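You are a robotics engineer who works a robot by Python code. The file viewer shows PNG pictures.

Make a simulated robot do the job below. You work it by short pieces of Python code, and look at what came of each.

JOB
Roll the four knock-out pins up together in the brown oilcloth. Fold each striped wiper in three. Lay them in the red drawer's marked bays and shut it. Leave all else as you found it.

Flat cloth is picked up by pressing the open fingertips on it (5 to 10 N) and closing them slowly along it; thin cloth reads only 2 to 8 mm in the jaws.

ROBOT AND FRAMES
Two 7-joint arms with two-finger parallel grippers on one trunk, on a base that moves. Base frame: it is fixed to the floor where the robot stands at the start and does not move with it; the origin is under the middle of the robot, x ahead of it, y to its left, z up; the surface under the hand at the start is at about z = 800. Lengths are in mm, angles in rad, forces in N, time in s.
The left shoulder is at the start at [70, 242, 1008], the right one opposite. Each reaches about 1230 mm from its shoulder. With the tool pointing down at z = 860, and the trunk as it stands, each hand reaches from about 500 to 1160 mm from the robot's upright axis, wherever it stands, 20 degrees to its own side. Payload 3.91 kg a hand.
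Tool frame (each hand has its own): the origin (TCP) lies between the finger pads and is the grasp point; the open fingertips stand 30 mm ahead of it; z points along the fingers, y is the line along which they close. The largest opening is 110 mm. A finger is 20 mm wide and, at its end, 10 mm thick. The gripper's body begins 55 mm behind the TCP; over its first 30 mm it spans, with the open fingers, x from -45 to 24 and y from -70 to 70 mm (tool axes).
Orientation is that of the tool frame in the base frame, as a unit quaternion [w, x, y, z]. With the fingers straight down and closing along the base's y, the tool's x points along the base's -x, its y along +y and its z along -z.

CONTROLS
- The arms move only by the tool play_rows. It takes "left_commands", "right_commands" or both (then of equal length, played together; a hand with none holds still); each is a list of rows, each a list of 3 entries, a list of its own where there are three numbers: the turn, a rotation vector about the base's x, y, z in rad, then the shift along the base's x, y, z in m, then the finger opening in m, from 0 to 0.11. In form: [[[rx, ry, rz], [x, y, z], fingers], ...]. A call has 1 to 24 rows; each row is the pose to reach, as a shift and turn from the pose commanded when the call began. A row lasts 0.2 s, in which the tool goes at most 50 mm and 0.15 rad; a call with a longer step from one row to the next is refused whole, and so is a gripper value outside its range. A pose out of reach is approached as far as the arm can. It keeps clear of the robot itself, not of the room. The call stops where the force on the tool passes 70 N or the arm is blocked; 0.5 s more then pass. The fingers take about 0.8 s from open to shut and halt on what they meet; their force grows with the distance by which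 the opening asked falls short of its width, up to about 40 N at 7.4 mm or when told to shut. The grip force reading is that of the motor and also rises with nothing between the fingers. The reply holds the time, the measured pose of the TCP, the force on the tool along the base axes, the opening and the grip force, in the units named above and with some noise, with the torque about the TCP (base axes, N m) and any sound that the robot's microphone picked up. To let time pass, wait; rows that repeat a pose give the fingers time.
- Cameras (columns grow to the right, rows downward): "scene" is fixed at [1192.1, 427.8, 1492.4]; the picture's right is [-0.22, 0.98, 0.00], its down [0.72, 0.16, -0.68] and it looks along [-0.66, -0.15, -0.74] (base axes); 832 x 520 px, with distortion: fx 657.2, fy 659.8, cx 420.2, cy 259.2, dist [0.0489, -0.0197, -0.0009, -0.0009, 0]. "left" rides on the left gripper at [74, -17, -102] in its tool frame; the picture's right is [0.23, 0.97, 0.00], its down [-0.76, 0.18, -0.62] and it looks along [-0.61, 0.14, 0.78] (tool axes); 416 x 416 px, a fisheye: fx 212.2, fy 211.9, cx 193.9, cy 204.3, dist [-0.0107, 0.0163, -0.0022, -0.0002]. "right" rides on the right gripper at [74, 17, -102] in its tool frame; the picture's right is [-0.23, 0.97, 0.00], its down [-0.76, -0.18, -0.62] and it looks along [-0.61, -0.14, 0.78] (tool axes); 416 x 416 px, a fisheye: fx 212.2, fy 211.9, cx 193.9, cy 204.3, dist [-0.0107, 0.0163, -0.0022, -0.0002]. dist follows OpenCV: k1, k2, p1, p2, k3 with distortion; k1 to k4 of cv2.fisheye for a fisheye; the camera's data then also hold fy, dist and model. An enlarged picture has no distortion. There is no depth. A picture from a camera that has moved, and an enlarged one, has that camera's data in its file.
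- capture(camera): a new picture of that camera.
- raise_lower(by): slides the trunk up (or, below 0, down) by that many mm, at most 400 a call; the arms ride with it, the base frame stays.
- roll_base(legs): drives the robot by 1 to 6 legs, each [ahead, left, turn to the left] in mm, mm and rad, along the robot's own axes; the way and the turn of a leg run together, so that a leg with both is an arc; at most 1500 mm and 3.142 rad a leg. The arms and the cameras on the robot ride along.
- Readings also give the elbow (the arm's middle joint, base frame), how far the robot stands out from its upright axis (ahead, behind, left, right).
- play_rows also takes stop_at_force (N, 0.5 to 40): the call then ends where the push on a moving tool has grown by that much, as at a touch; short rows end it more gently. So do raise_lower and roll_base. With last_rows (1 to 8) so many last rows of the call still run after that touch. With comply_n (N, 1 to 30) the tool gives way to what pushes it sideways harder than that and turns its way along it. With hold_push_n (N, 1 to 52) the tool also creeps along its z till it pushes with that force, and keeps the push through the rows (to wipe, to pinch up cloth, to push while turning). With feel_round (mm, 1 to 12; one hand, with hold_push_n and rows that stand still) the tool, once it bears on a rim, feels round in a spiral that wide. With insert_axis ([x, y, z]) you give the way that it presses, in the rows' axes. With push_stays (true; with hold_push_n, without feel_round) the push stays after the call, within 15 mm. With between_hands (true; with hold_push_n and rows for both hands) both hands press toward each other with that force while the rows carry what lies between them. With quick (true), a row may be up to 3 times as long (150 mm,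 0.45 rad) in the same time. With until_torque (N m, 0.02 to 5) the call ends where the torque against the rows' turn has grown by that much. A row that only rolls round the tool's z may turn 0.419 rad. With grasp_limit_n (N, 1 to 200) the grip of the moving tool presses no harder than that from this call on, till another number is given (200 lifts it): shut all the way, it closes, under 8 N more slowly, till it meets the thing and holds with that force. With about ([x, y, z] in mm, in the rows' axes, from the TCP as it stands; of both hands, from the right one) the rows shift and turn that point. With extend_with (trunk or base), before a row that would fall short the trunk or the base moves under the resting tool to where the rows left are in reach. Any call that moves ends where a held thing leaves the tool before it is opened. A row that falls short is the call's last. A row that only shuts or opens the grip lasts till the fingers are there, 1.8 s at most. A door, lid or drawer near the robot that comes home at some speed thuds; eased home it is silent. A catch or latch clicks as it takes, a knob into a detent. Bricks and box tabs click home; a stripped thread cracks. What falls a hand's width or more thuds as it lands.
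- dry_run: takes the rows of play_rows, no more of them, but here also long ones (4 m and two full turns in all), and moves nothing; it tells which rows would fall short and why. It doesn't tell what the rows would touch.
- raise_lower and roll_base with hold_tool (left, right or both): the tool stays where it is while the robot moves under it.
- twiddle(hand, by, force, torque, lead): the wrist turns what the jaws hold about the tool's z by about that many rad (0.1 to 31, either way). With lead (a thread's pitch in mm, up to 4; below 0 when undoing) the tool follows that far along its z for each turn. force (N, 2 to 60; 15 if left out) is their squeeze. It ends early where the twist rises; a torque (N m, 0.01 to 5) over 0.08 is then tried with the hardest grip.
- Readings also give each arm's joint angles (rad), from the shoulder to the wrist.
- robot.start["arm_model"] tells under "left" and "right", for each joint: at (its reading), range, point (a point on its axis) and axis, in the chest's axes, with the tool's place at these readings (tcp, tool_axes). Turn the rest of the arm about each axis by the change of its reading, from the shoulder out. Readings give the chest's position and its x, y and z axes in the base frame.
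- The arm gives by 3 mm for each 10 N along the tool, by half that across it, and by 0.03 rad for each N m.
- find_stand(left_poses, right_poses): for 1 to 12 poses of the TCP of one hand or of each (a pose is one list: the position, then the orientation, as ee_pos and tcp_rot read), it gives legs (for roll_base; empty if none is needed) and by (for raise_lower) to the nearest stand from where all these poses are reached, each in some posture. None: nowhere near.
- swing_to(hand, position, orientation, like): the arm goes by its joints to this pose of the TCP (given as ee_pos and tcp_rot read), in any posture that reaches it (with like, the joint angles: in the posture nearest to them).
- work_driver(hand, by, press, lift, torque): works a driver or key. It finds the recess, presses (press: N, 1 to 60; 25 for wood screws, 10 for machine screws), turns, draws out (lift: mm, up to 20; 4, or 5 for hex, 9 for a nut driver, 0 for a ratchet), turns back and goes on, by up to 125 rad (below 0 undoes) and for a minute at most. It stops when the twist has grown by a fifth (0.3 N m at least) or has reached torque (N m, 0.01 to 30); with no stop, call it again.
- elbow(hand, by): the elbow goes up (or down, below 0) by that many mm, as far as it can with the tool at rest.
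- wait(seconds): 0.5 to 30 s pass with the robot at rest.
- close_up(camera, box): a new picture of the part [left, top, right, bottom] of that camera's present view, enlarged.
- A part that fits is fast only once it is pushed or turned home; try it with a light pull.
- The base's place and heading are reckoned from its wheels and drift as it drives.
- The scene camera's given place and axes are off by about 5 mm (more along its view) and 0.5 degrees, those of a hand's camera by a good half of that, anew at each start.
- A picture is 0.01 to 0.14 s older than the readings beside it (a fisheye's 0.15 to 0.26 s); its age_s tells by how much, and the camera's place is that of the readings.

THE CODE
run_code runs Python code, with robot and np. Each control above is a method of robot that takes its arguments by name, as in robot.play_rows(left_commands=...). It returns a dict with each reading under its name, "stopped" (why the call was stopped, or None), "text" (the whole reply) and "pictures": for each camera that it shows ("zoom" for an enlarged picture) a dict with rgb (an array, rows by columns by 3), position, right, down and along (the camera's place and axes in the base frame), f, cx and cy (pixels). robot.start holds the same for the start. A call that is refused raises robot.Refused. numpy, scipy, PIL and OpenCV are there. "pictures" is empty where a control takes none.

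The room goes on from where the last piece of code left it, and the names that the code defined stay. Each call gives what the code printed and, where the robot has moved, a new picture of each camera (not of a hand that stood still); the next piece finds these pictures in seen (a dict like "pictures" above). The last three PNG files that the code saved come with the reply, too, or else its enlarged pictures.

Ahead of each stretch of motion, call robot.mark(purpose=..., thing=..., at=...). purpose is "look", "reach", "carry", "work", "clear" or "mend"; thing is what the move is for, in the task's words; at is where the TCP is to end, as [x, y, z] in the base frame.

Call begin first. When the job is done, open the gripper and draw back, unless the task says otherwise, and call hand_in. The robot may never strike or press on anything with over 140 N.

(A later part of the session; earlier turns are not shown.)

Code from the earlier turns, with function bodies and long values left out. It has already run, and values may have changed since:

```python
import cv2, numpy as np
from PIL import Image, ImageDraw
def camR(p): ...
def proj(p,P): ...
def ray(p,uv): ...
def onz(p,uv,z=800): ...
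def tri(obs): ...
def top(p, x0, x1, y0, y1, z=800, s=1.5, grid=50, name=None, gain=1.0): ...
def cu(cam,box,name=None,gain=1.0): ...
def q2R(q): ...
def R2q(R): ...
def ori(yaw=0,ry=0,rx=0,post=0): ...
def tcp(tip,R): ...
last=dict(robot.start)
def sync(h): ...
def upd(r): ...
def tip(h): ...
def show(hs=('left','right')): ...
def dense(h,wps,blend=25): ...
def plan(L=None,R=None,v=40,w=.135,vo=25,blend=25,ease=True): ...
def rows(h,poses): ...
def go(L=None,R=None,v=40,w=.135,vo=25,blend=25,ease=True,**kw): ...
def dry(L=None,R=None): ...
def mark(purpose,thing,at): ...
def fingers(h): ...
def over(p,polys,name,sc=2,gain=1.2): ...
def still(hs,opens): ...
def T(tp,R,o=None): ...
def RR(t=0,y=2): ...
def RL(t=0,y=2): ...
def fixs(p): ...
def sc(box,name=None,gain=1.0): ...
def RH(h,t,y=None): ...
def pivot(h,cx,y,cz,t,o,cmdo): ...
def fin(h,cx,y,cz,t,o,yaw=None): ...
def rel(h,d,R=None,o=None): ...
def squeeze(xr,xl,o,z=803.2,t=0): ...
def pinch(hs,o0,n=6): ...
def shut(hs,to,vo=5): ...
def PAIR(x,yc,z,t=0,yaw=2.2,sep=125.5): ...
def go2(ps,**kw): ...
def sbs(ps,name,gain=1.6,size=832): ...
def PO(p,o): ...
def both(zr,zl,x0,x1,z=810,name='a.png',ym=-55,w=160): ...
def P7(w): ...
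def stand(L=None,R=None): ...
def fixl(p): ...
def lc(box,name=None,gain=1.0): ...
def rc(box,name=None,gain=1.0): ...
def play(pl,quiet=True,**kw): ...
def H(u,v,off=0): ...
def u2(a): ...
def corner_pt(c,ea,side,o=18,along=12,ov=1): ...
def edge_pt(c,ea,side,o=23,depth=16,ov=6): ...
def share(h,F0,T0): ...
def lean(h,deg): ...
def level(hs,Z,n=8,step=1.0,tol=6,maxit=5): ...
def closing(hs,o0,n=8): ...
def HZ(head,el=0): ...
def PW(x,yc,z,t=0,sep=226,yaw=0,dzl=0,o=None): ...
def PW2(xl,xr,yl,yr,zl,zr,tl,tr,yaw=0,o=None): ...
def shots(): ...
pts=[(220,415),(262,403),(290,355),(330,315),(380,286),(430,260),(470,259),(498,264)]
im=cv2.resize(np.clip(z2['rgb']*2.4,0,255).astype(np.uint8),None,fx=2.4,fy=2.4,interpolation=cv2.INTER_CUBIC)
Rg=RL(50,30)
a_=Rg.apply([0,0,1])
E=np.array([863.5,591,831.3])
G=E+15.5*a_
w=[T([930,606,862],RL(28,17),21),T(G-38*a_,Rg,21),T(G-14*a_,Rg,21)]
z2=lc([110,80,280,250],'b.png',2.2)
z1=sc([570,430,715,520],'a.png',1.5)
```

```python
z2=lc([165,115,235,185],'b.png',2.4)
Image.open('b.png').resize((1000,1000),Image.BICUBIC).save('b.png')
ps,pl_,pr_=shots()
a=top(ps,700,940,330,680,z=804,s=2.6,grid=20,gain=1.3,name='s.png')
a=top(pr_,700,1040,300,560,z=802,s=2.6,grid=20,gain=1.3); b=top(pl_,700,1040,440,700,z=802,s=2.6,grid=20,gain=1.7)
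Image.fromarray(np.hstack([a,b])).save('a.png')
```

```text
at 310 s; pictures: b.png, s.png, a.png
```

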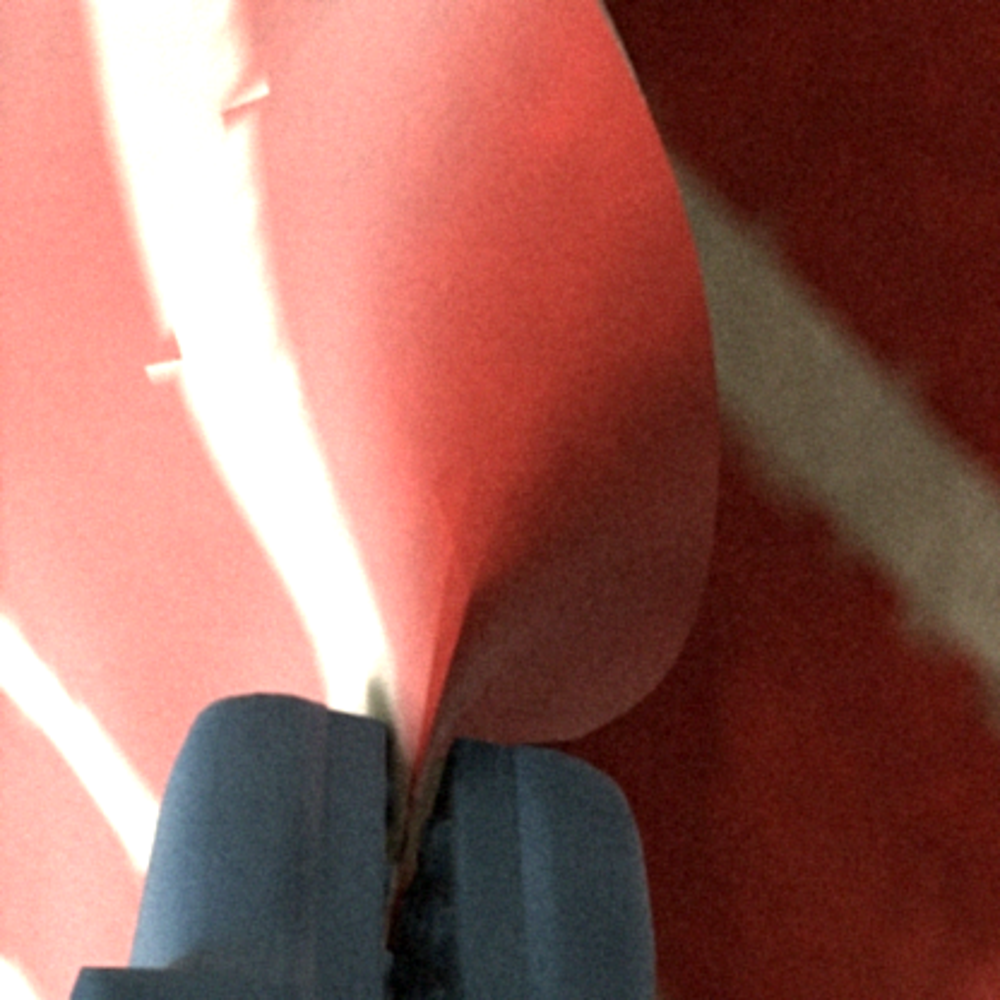

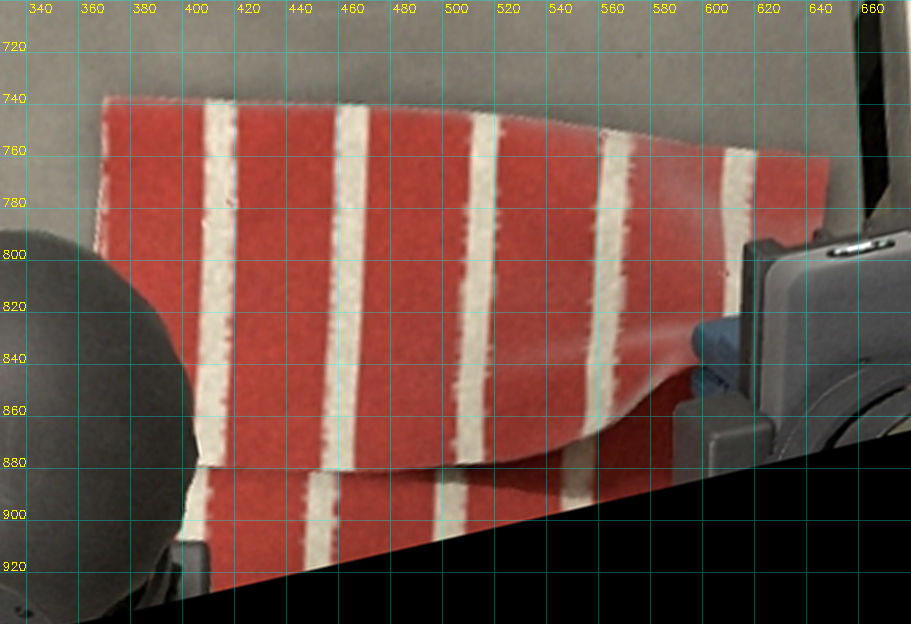

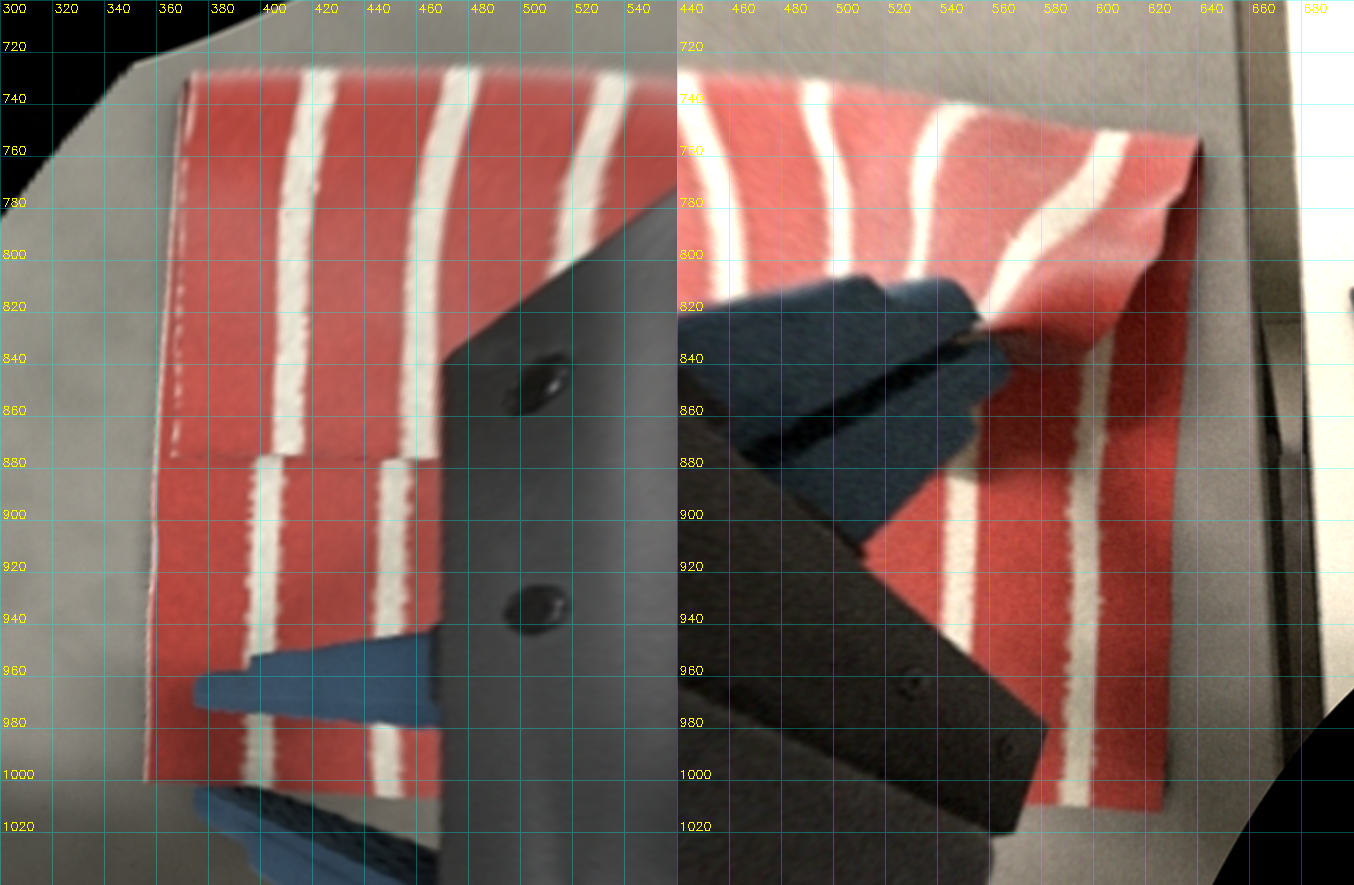

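```python
w=[T([852,590,856],RL(63,12),0)]
dry(L=w)
mark('mend','red striped wiper',w[0][0])
r=go(L=w,v=14)
r=play(still(['left'],[12,12,12]))
show(['left'])
z2=lc([110,80,280,250],'b.png',2.2); z1=sc([570,430,715,520],'a.png',1.5)
```

```text
every row is in reach
left tcp [877.6 594.3 867.6] tip [851.5 588.7 853.9] F [0.9, -0.2, 0.1] open 12.2 gf 0.0 q [ 1.15  0.87 -1.61  1.56  2.15 -1.88 -0.64] err [-0.5 -1.3 -2. ]
at 312 s; pictures: scene, left, b.png, a.png
```

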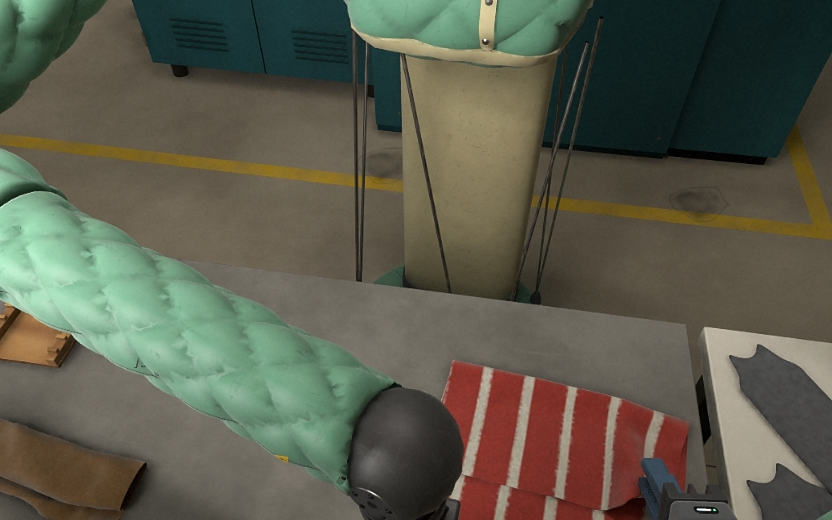

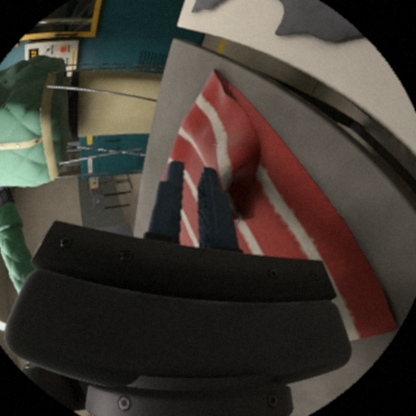

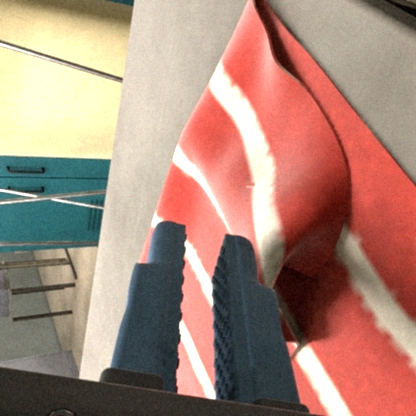

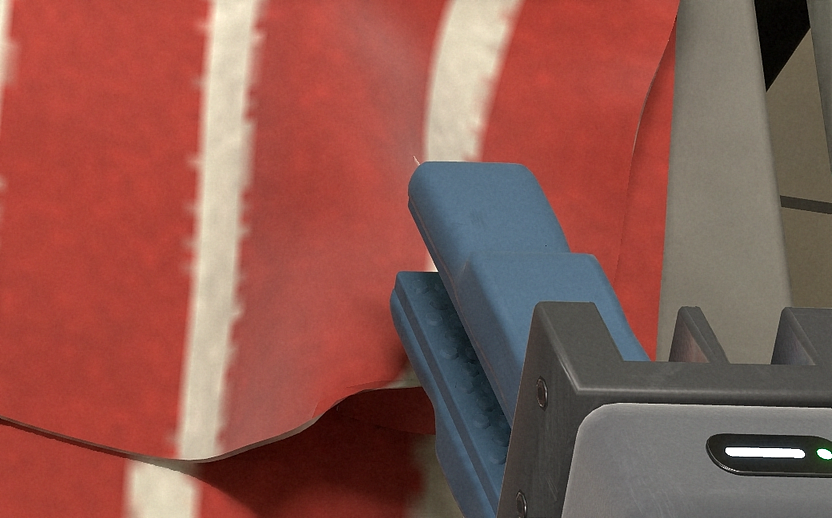

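```python
z2=lc([200,135,290,225],'b.png',2.4)
Image.open('b.png').resize((1000,1000),Image.BICUBIC).save('b.png')
pr_=robot.capture(camera='right')['pictures']['right']
print(proj(pr_,[[850,600,815]]))
ps,pl_,pr_=shots()
b=top(pl_,720,920,520,680,z=803,s=5,grid=10,gain=1.9,name='a.png')
```

```text
[[308.106 278.837]]
at 312 s; pictures: b.png, a.png
```

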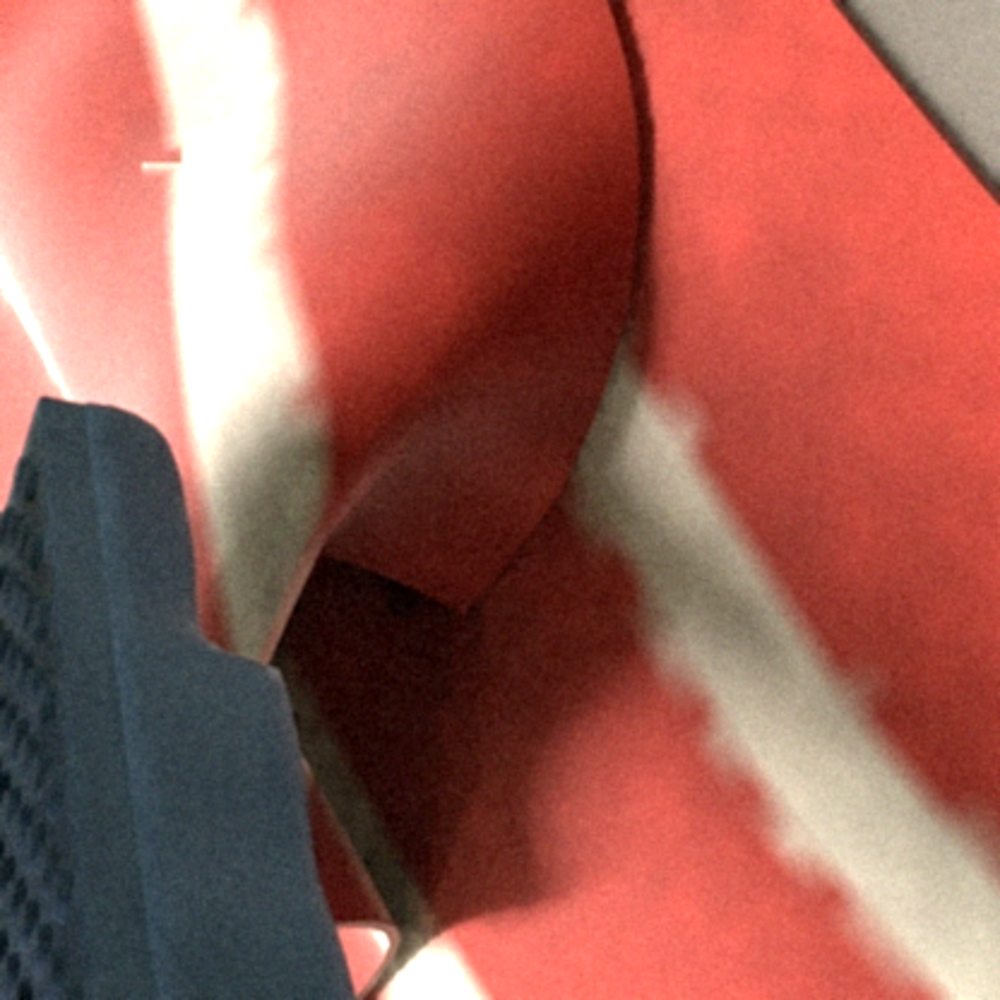

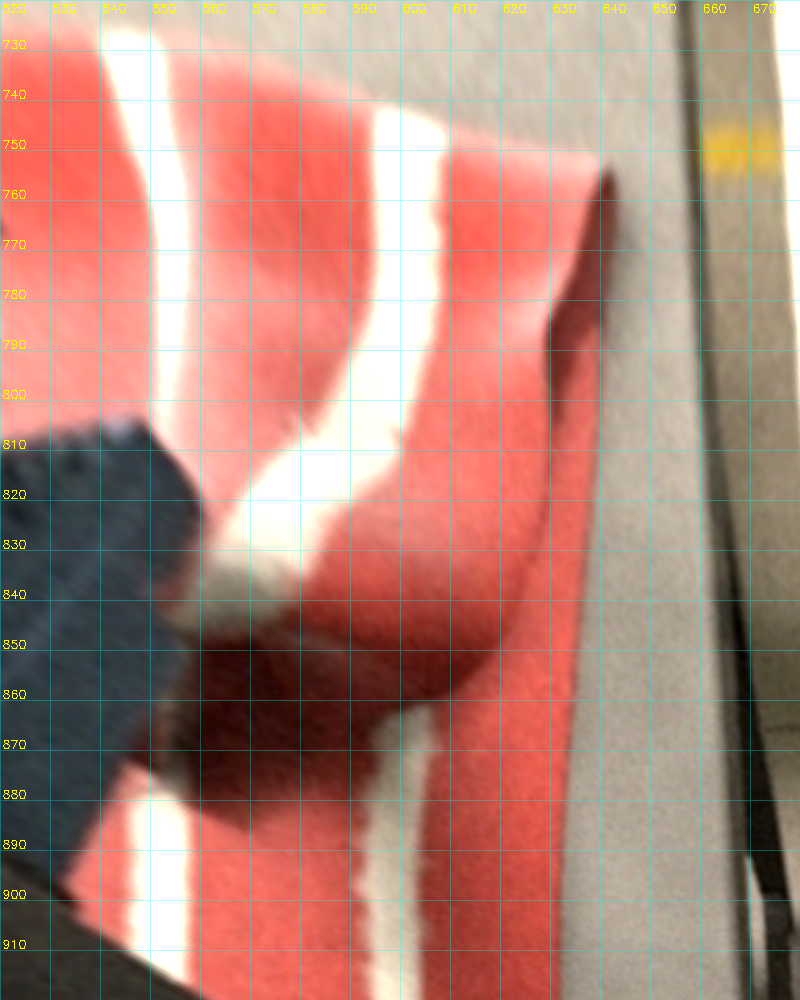

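```python
w=[T([880,586,854],RL(58,16),20),T([896,578,832],RL(52,20),24)]
mark('mend','red striped wiper',w[-1][0])
r=go(L=w,v=16,blend=10)
show(['left'])
z2=lc([130,100,240,210],'b.png',2.2); z1=sc([590,450,700,520],'a.png',1.5)
Image.open('b.png').resize((1000,1000),Image.BICUBIC).save('b.png')
```

```text
left tcp [917.3 585.2 849.2] tip [895.1 577.1 830.6] F [1.0, -0.1, -0.1] open 24.1 gf 0.0 q [ 1.16  0.86 -1.59  1.53  2.06 -1.71 -0.58] err [-0.9 -0.9 -1.3]
at 314 s; pictures: scene, left, a.png, b.png
```

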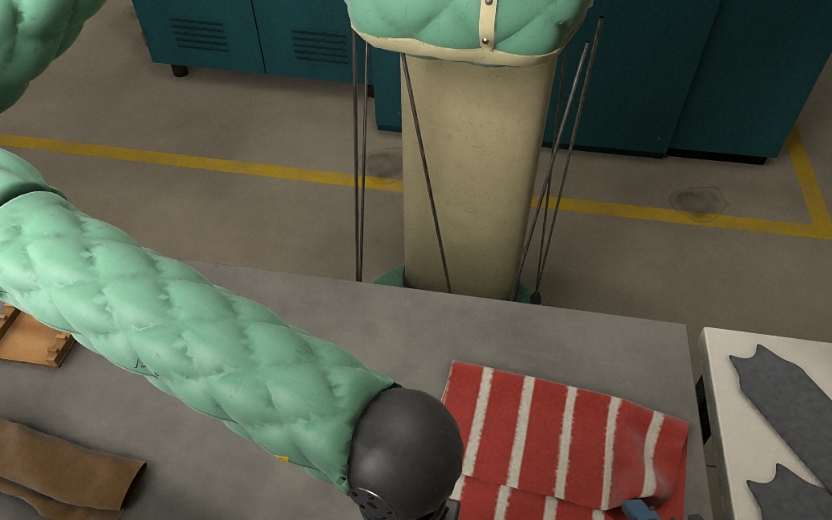

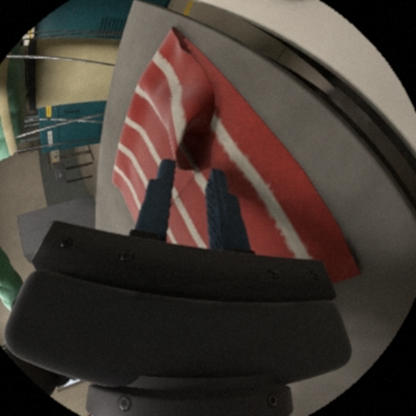

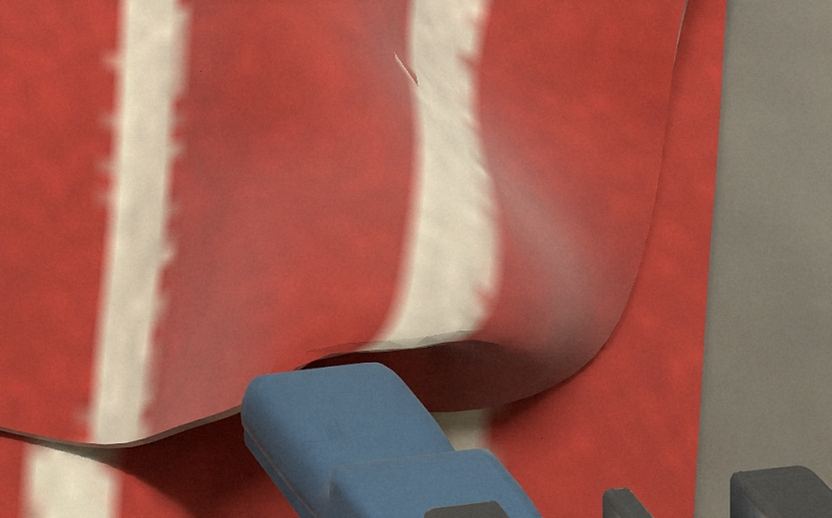

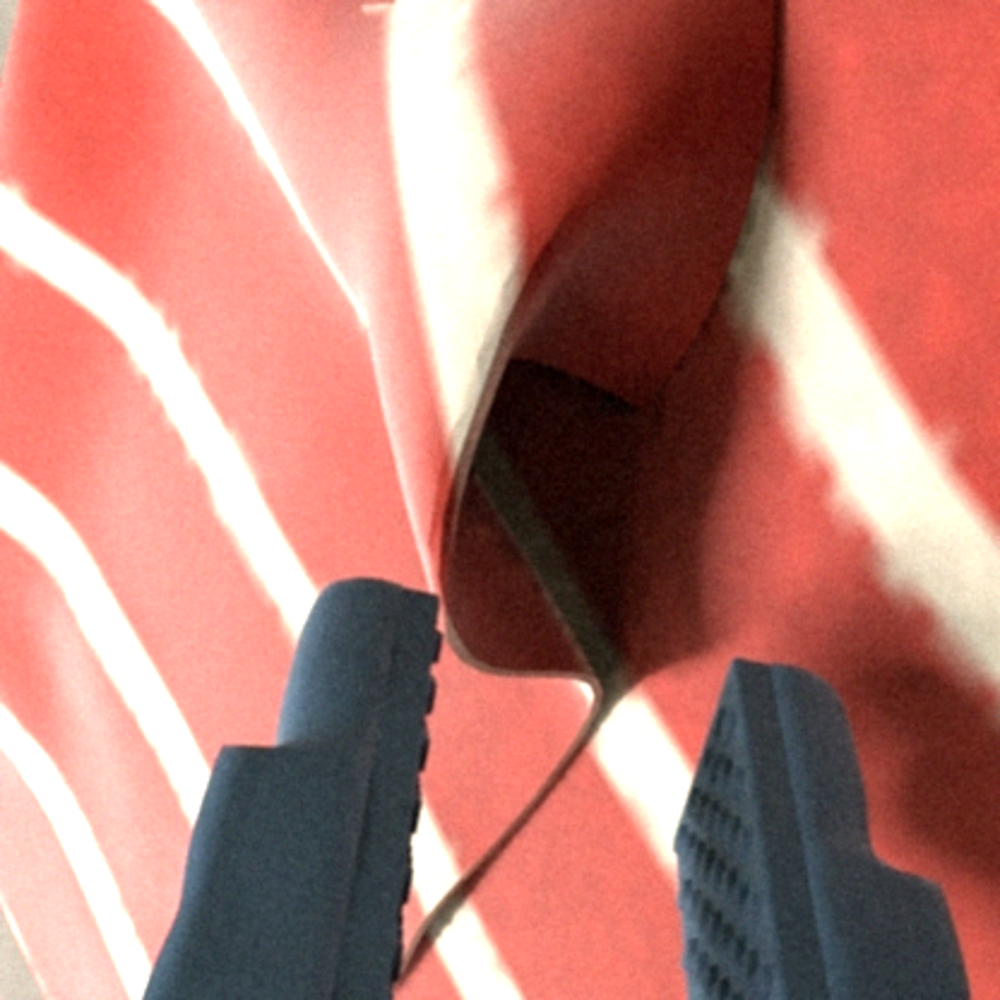

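```python
k=z2['rgb'].shape[1]/1000
Z=lambda u,v:((u+.5)*k-.5,(v+.5)*k-.5)
for uv in [(645,412),(690,345),(740,240),(770,130)]: print('foot',np.round(onz(z2,Z(*uv),803.5)[0],1))
for uv in [(440,411),(490,408),(560,382),(605,340)]: print('foot s',np.round(onz(z1,uv,803.5)[0],1))
print('stripe+',tri([(z1,(472,338)),(z2,Z(520,275))]))
print('stripe-',tri([(z1,(380,346)),(z2,Z(455,490))]))
print('2nd stripe+',tri([(z1,(143,442)),(z2,Z(590,682))]))
pts=[(200,422),(240,408),(300,367),(330,355),(380,346),(430,342),(472,338)]
im=cv2.resize(np.clip(z2['rgb']*2.6,0,255).astype(np.uint8),None,fx=2.4,fy=2.4,interpolation=cv2.INTER_CUBIC)
for j,uv in enumerate(pts):
    P=[onz(z1,uv,z)[0] for z in (803,810,820,830,840)]
    q=(proj(z2,P)+.5)*2.4-.5
    cv2.polylines(im,[q.round().astype(np.int32)],False,(0,255,255),1)
    for qq in q: cv2.circle(im,tuple(int(a) for a in qq.round()),2,(255,255,0),-1)
    cv2.putText(im,str(j),tuple(int(a) for a in q[0].round()+[4,0]),0,.5,(0,255,0),1)
    print(j,np.round(P[0],1),np.round(P[3],1))
Image.fromarray(im).save('b.png')
```

```text
foot [866.4 580.9 803.5]
foot [867.  590.1 803.5]
foot [865.8 601.3 803.5]
foot [862.5 610.2 803.5]
foot s [869.  602.7 803.5]
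foot s [867.  609.7 803.5]
foot s [861.  619.4 803.5]
foot s [853.3 625.8 803.5]
stripe+ (array([869.783, 600.537, 830.664]), [0.6, 0.6])
stripe- (array([877.722, 586.304, 836.414]), [0.6, 0.6])
2nd stripe+ (array([884.655, 560.828, 810.403]), [1.1, 1.1])
0 [877.9 569.8 803. ] [890.2 564.2 830. ]
1 [874.6 575.2 803. ] [887.  569.5 830. ]
2 [866.7 583.5 803. ] [879.4 577.4 830. ]
3 [863.9 587.6 803. ] [876.8 581.4 830. ]
4 [861.  594.6 803. ] [874.  588.1 830. ]
5 [858.9 601.6 803. ] [871.9 594.8 830. ]
6 [856.9 607.4 803. ] [870.1 600.4 830. ]
at 314 s; pictures: b.png
```

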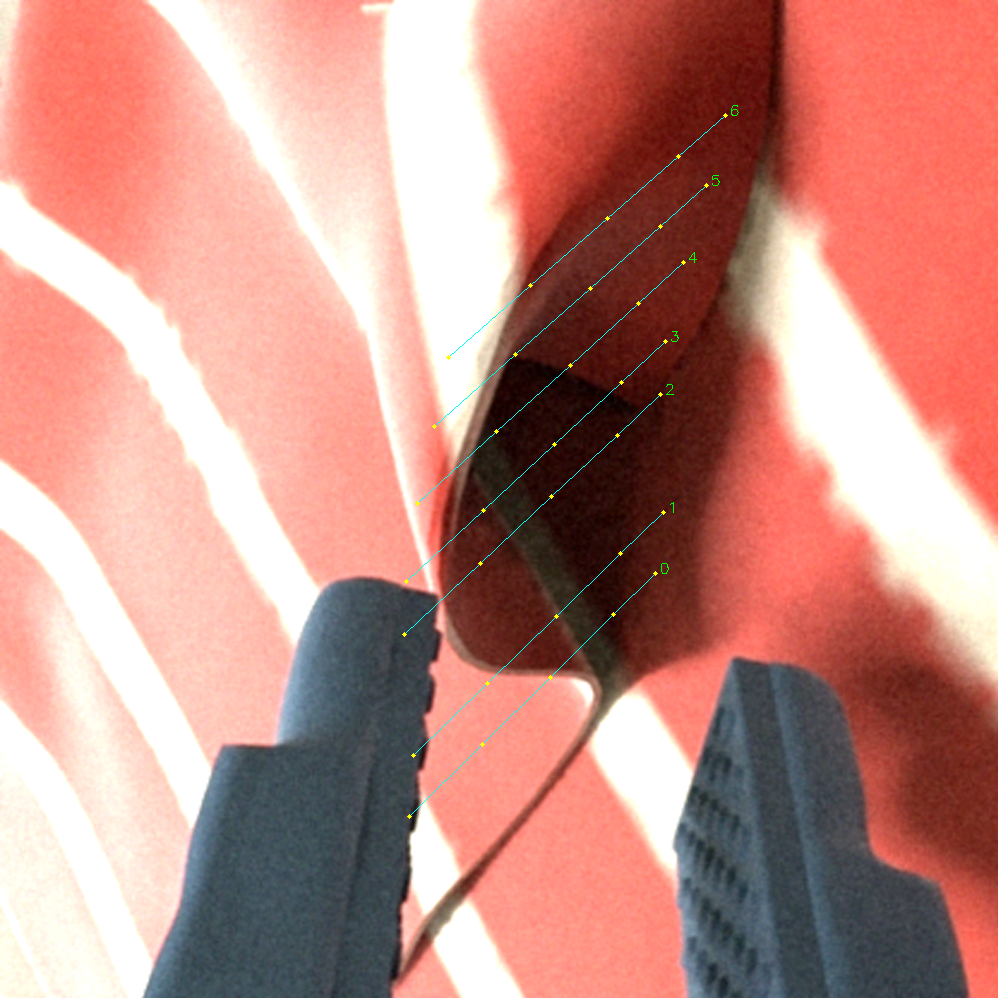

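```python
Rg=RL(52,20); a_=Rg.apply([0,0,1]); E=np.array([881.8,577,834.5]); G=E+17*a_
mark('mend','red striped wiper',tcp(G,Rg))
r=go(L=[T(G-14*a_,Rg,22),T(G,Rg,22)],v=9,blend=5,ease=False)
r=play(still(['left'],[12,4,0,0]))
show(['left'])
if last['left_opening']>0.4:
    r=go(L=[T([853,574,856],RL(50,10),0)],v=14,blend=5)
show(['left'])
z2=lc([140,90,270,220],'b.png',2.2); z1=sc([570,430,715,520],'a.png',1.5)
Image.open('b.png').resize((1000,1000),Image.BICUBIC).save('b.png')
```

```text
left tcp [890.9 579.3 840.6] tip [868.7 571.2 822.1] F [0.8, 0.1, 0.5] open 2.2 gf 39.4 q [ 1.13  0.88 -1.59  1.59  2.05 -1.68 -0.56] err [-0.5 -1.2 -1.9]
left tcp [874.2 577.1 873.5] tip [851.6 573.1 854.2] F [0.9, 0.2, -0.1] open 2.2 gf 40.6 q [ 1.19  0.89 -1.62  1.68  2.   -1.75 -0.61] err [-1.4 -0.9 -1.8]
at 322 s; pictures: scene, left, a.png, b.png
```

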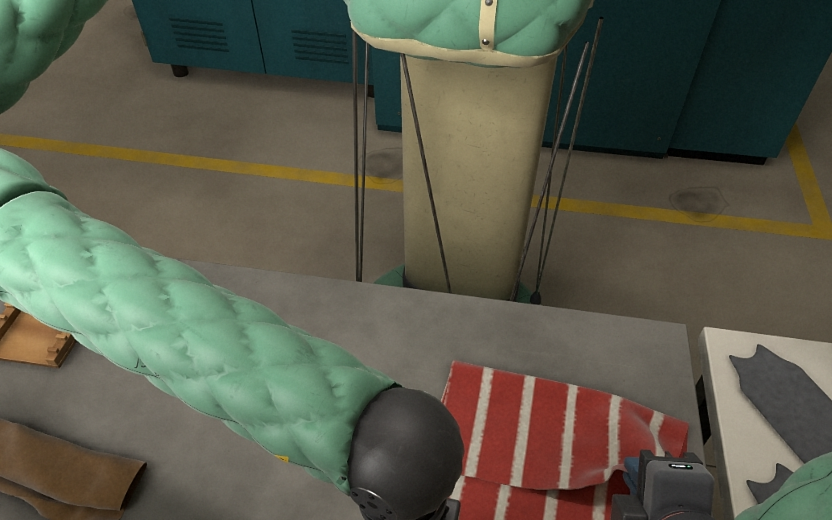

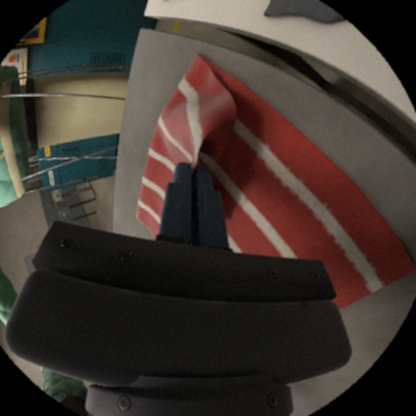

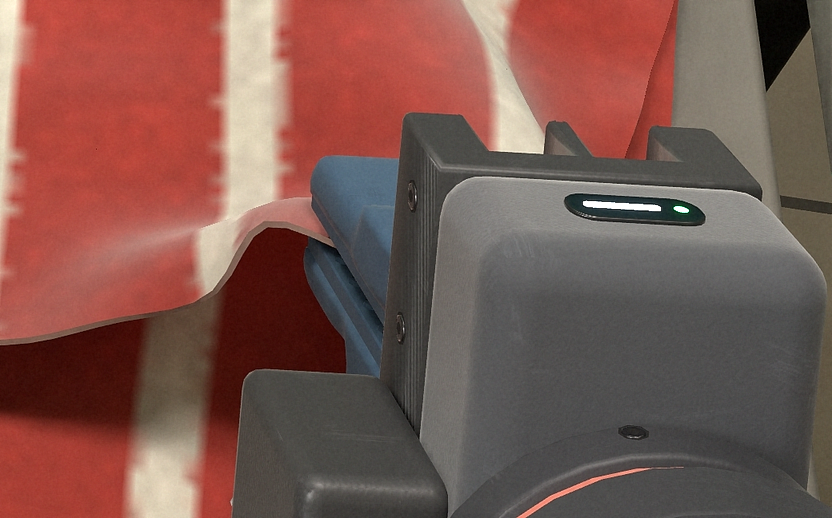

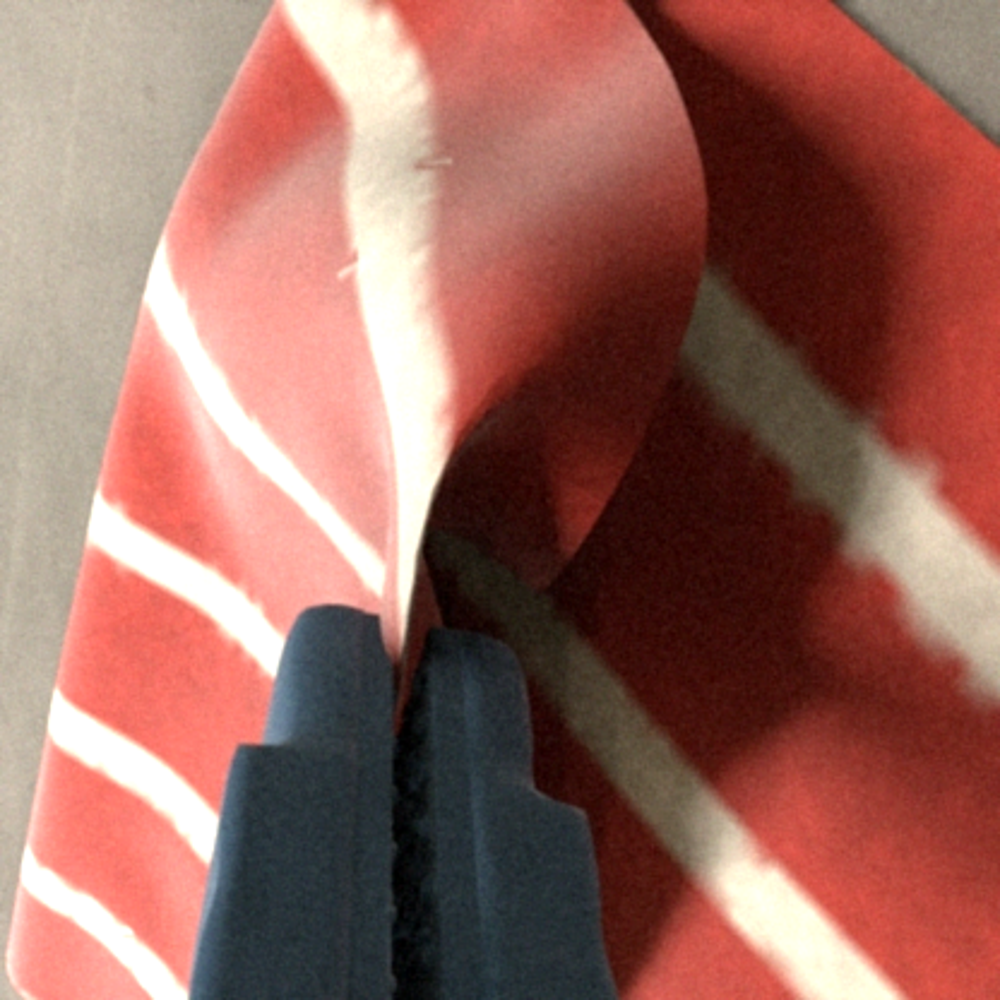

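```python
w=[T([866,581,843],RL(50,10),0),T([850,573,829],RL(50,10),0),T([826,560,817],RL(48,10),0)]
mark('mend','red striped wiper',w[-1][0])
r=go(L=w,v=10,blend=6)
show(['left'])
z2=lc([140,90,270,220],'b.png',2.2); z1=sc([570,420,715,520],'a.png',1.5)
Image.open('b.png').resize((1000,1000),Image.BICUBIC).save('b.png')
```

```text
left tcp [847.1 562.5 835.4] tip [825.2 558.6 815.3] F [1.1, 0.4, 0.4] open 2.2 gf 39.6 q [ 1.13  0.89 -1.62  1.72  1.93 -1.68 -0.59] err [-0.9 -1.4 -1.7]
at 324 s; pictures: scene, left, a.png, b.png
```

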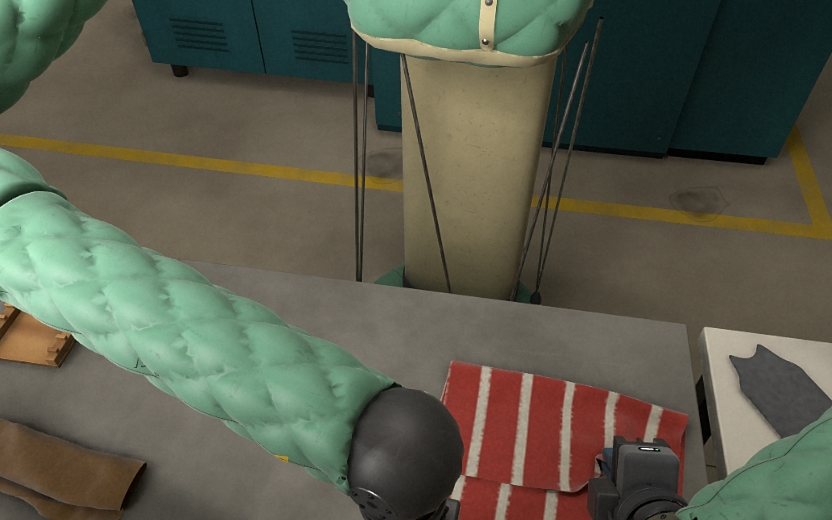

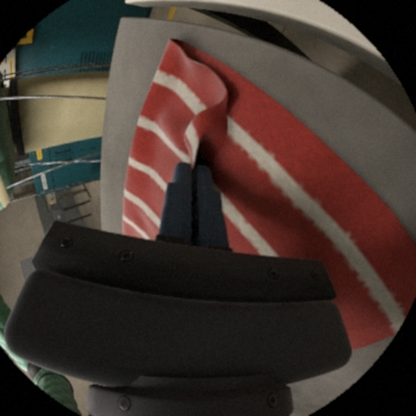

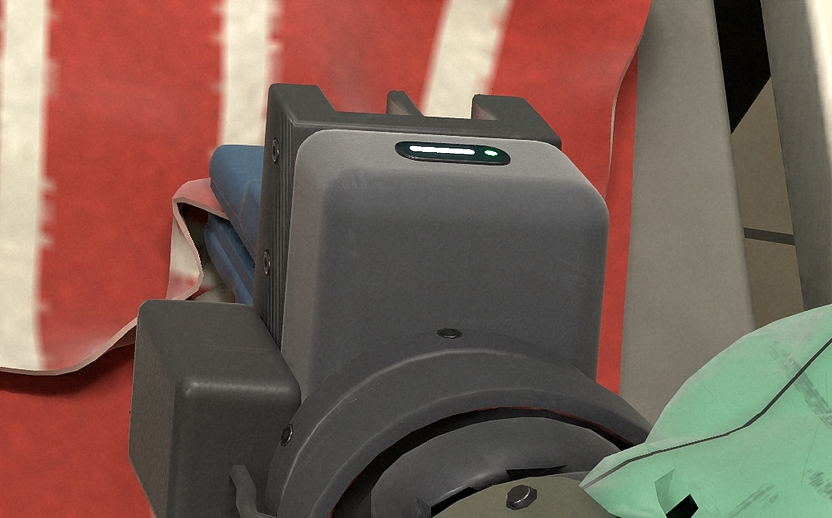

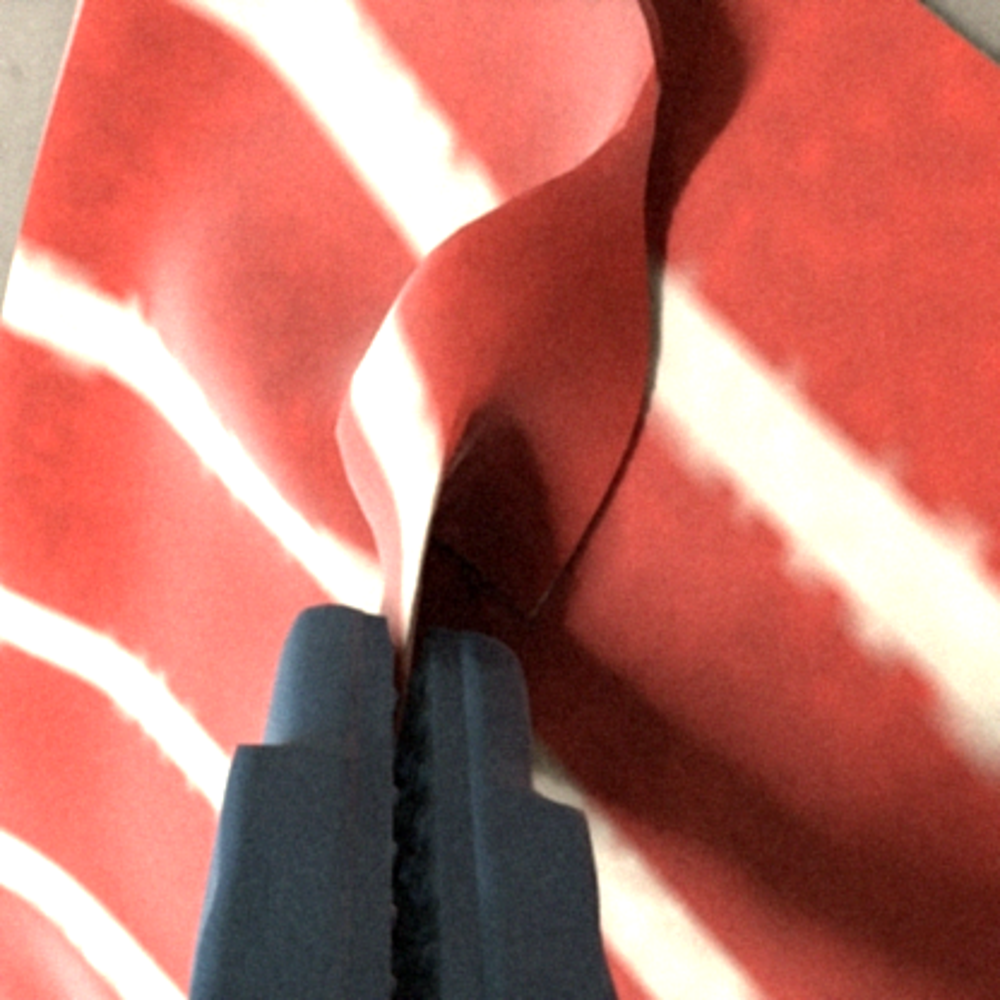

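```python
for uv in [(535,620),(600,510),(650,380),(648,220),(440,545)]: print('foot',np.round(onz(z2,Z(*uv),803.5)[0],1))
for uv in [(440,470),(480,420),(395,310),(430,255)]: print(uv,[np.round(onz(z2,Z(*uv),z)[0],1) for z in (815,825)])
z3=lc([175,135,225,185],'b.png',3.2)
Image.open('b.png').resize((1000,1000),Image.BICUBIC).save('b.png')
z4=sc([585,438,625,485],'a.png',1.7)
print(proj(pr_,[[825,560,815]]))
```

```text
foot [830.7 569.2 803.5]
foot [831.7 583.8 803.5]
foot [830.1 597.  803.5]
foot [822.5 607.9 803.5]
foot [815.5 567.5 803.5]
(440, 470) [array([820.5, 582. , 815. ]), array([828.3, 588.6, 825. ])]
(480, 420) [array([822.6, 588.9, 815. ]), array([830.2, 594.8, 825. ])]
(395, 310) [array([808.2, 591.3, 815. ]), array([817.3, 597. , 825. ])]
(430, 255) [array([810. , 597.8, 815. ]), array([818.9, 602.8, 825. ])]
[[327.883 260.953]]
at 324 s; pictures: b.png, a.png
```

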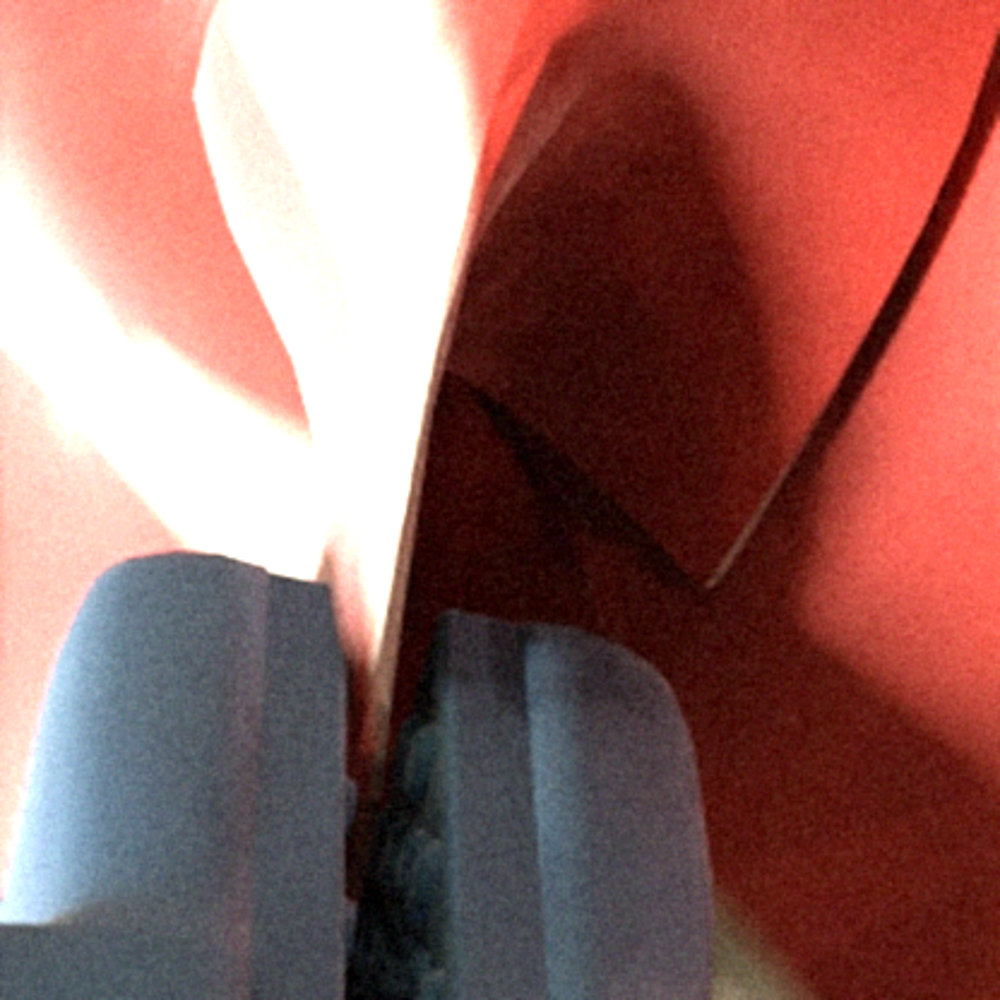

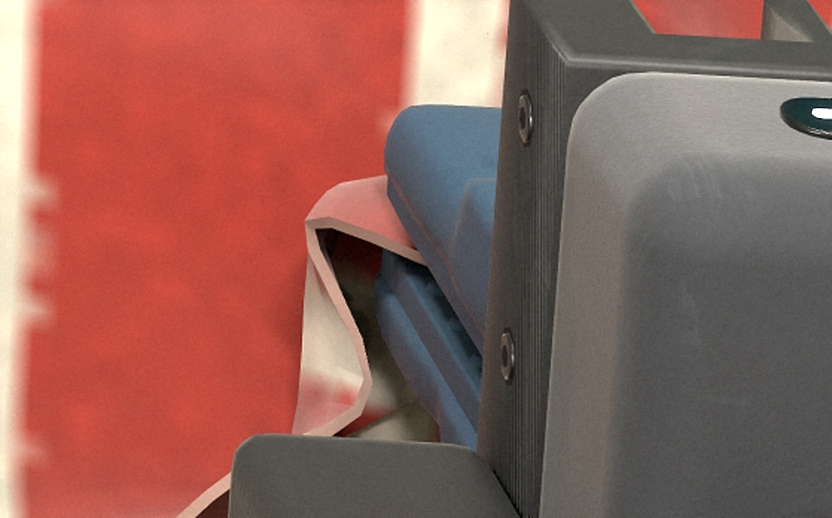

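```python
Rk=ori(0,52,0,-45); ak=Rk.apply([0,0,1])
Gk=np.array([858,588,815.]) 
dry(L=[T([874,580,822],RL(48,10)),T([900,580,850],RL(48,5)),T(Gk-55*ak+[0,0,10],Rk),T(Gk,Rk),T(Gk+[25,45,5],Rk)])
print(last['left_elbow'] if 'left_elbow' in last else [k for k in last if 'elbow' in k])
```

```text
left hand would fall short: row 3, 4 (row 3: the arm would meet the other arm; short by 3.0 mm and 0.087 rad; another posture of the arm reaches the last pose; with extend_with the robot looks for a place from which the rows are in reach)
[658.0, 928.0, 1148.0]
at 324 s; pictures: scene
```

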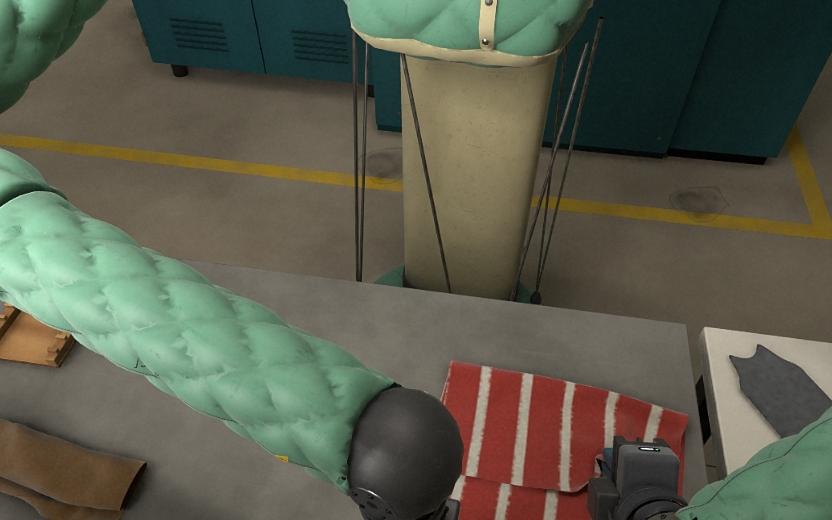

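```python
Rp=RR(-12,0); Pp=np.array([858,388,830.])
dry(L=[T([874,580,822],RL(48,10)),T([900,580,850],RL(48,5)),T(Gk-55*ak+[0,0,10],Rk),T(Gk,Rk),T(Gk+[25,45,5],Rk)],
    R=[T([930,378,845],RR(-5,0)),T(Pp,Rp),T(Pp,Rp),T(Pp-[0,0,25],Rp),T(Pp-[0,0,25],Rp)])
```

```text
every row is in reach
at 324 s; pictures: scene
```

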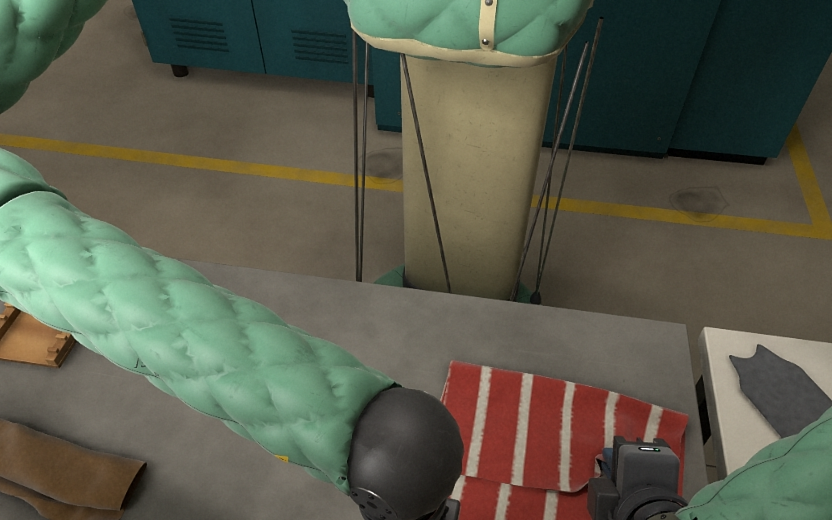

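```python
Rg=RL(48,8); a_=Rg.apply([0,0,1]); G=np.array([873,580,822.])
mark('mend','red striped wiper',tcp(G,Rg))
r=go(L=[T([850,572,824],RL(48,10),0),T(G,Rg,0)],v=14,blend=6)
r=go(L=[T(G-3*a_,Rg,14),T(G-32*a_+[4,0,0],Rg,18)],v=12,vo=10,blend=2,ease=False)
show(['left'])
z2=lc([130,90,260,220],'b.png',2.2); z1=sc([590,450,700,520],'a.png',1.5)
Image.open('b.png').resize((1000,1000),Image.BICUBIC).save('b.png')
```

```text
left tcp [922.  585.3 861.8] tip [900.  582.1 841.6] F [0.7, 0.2, 0.0] open 18.1 gf 0.2 q [ 1.19  0.84 -1.6   1.56  1.95 -1.79 -0.7 ] err [-0.6 -1.1 -1.7]
at 327 s; pictures: scene, left, a.png, b.png
```

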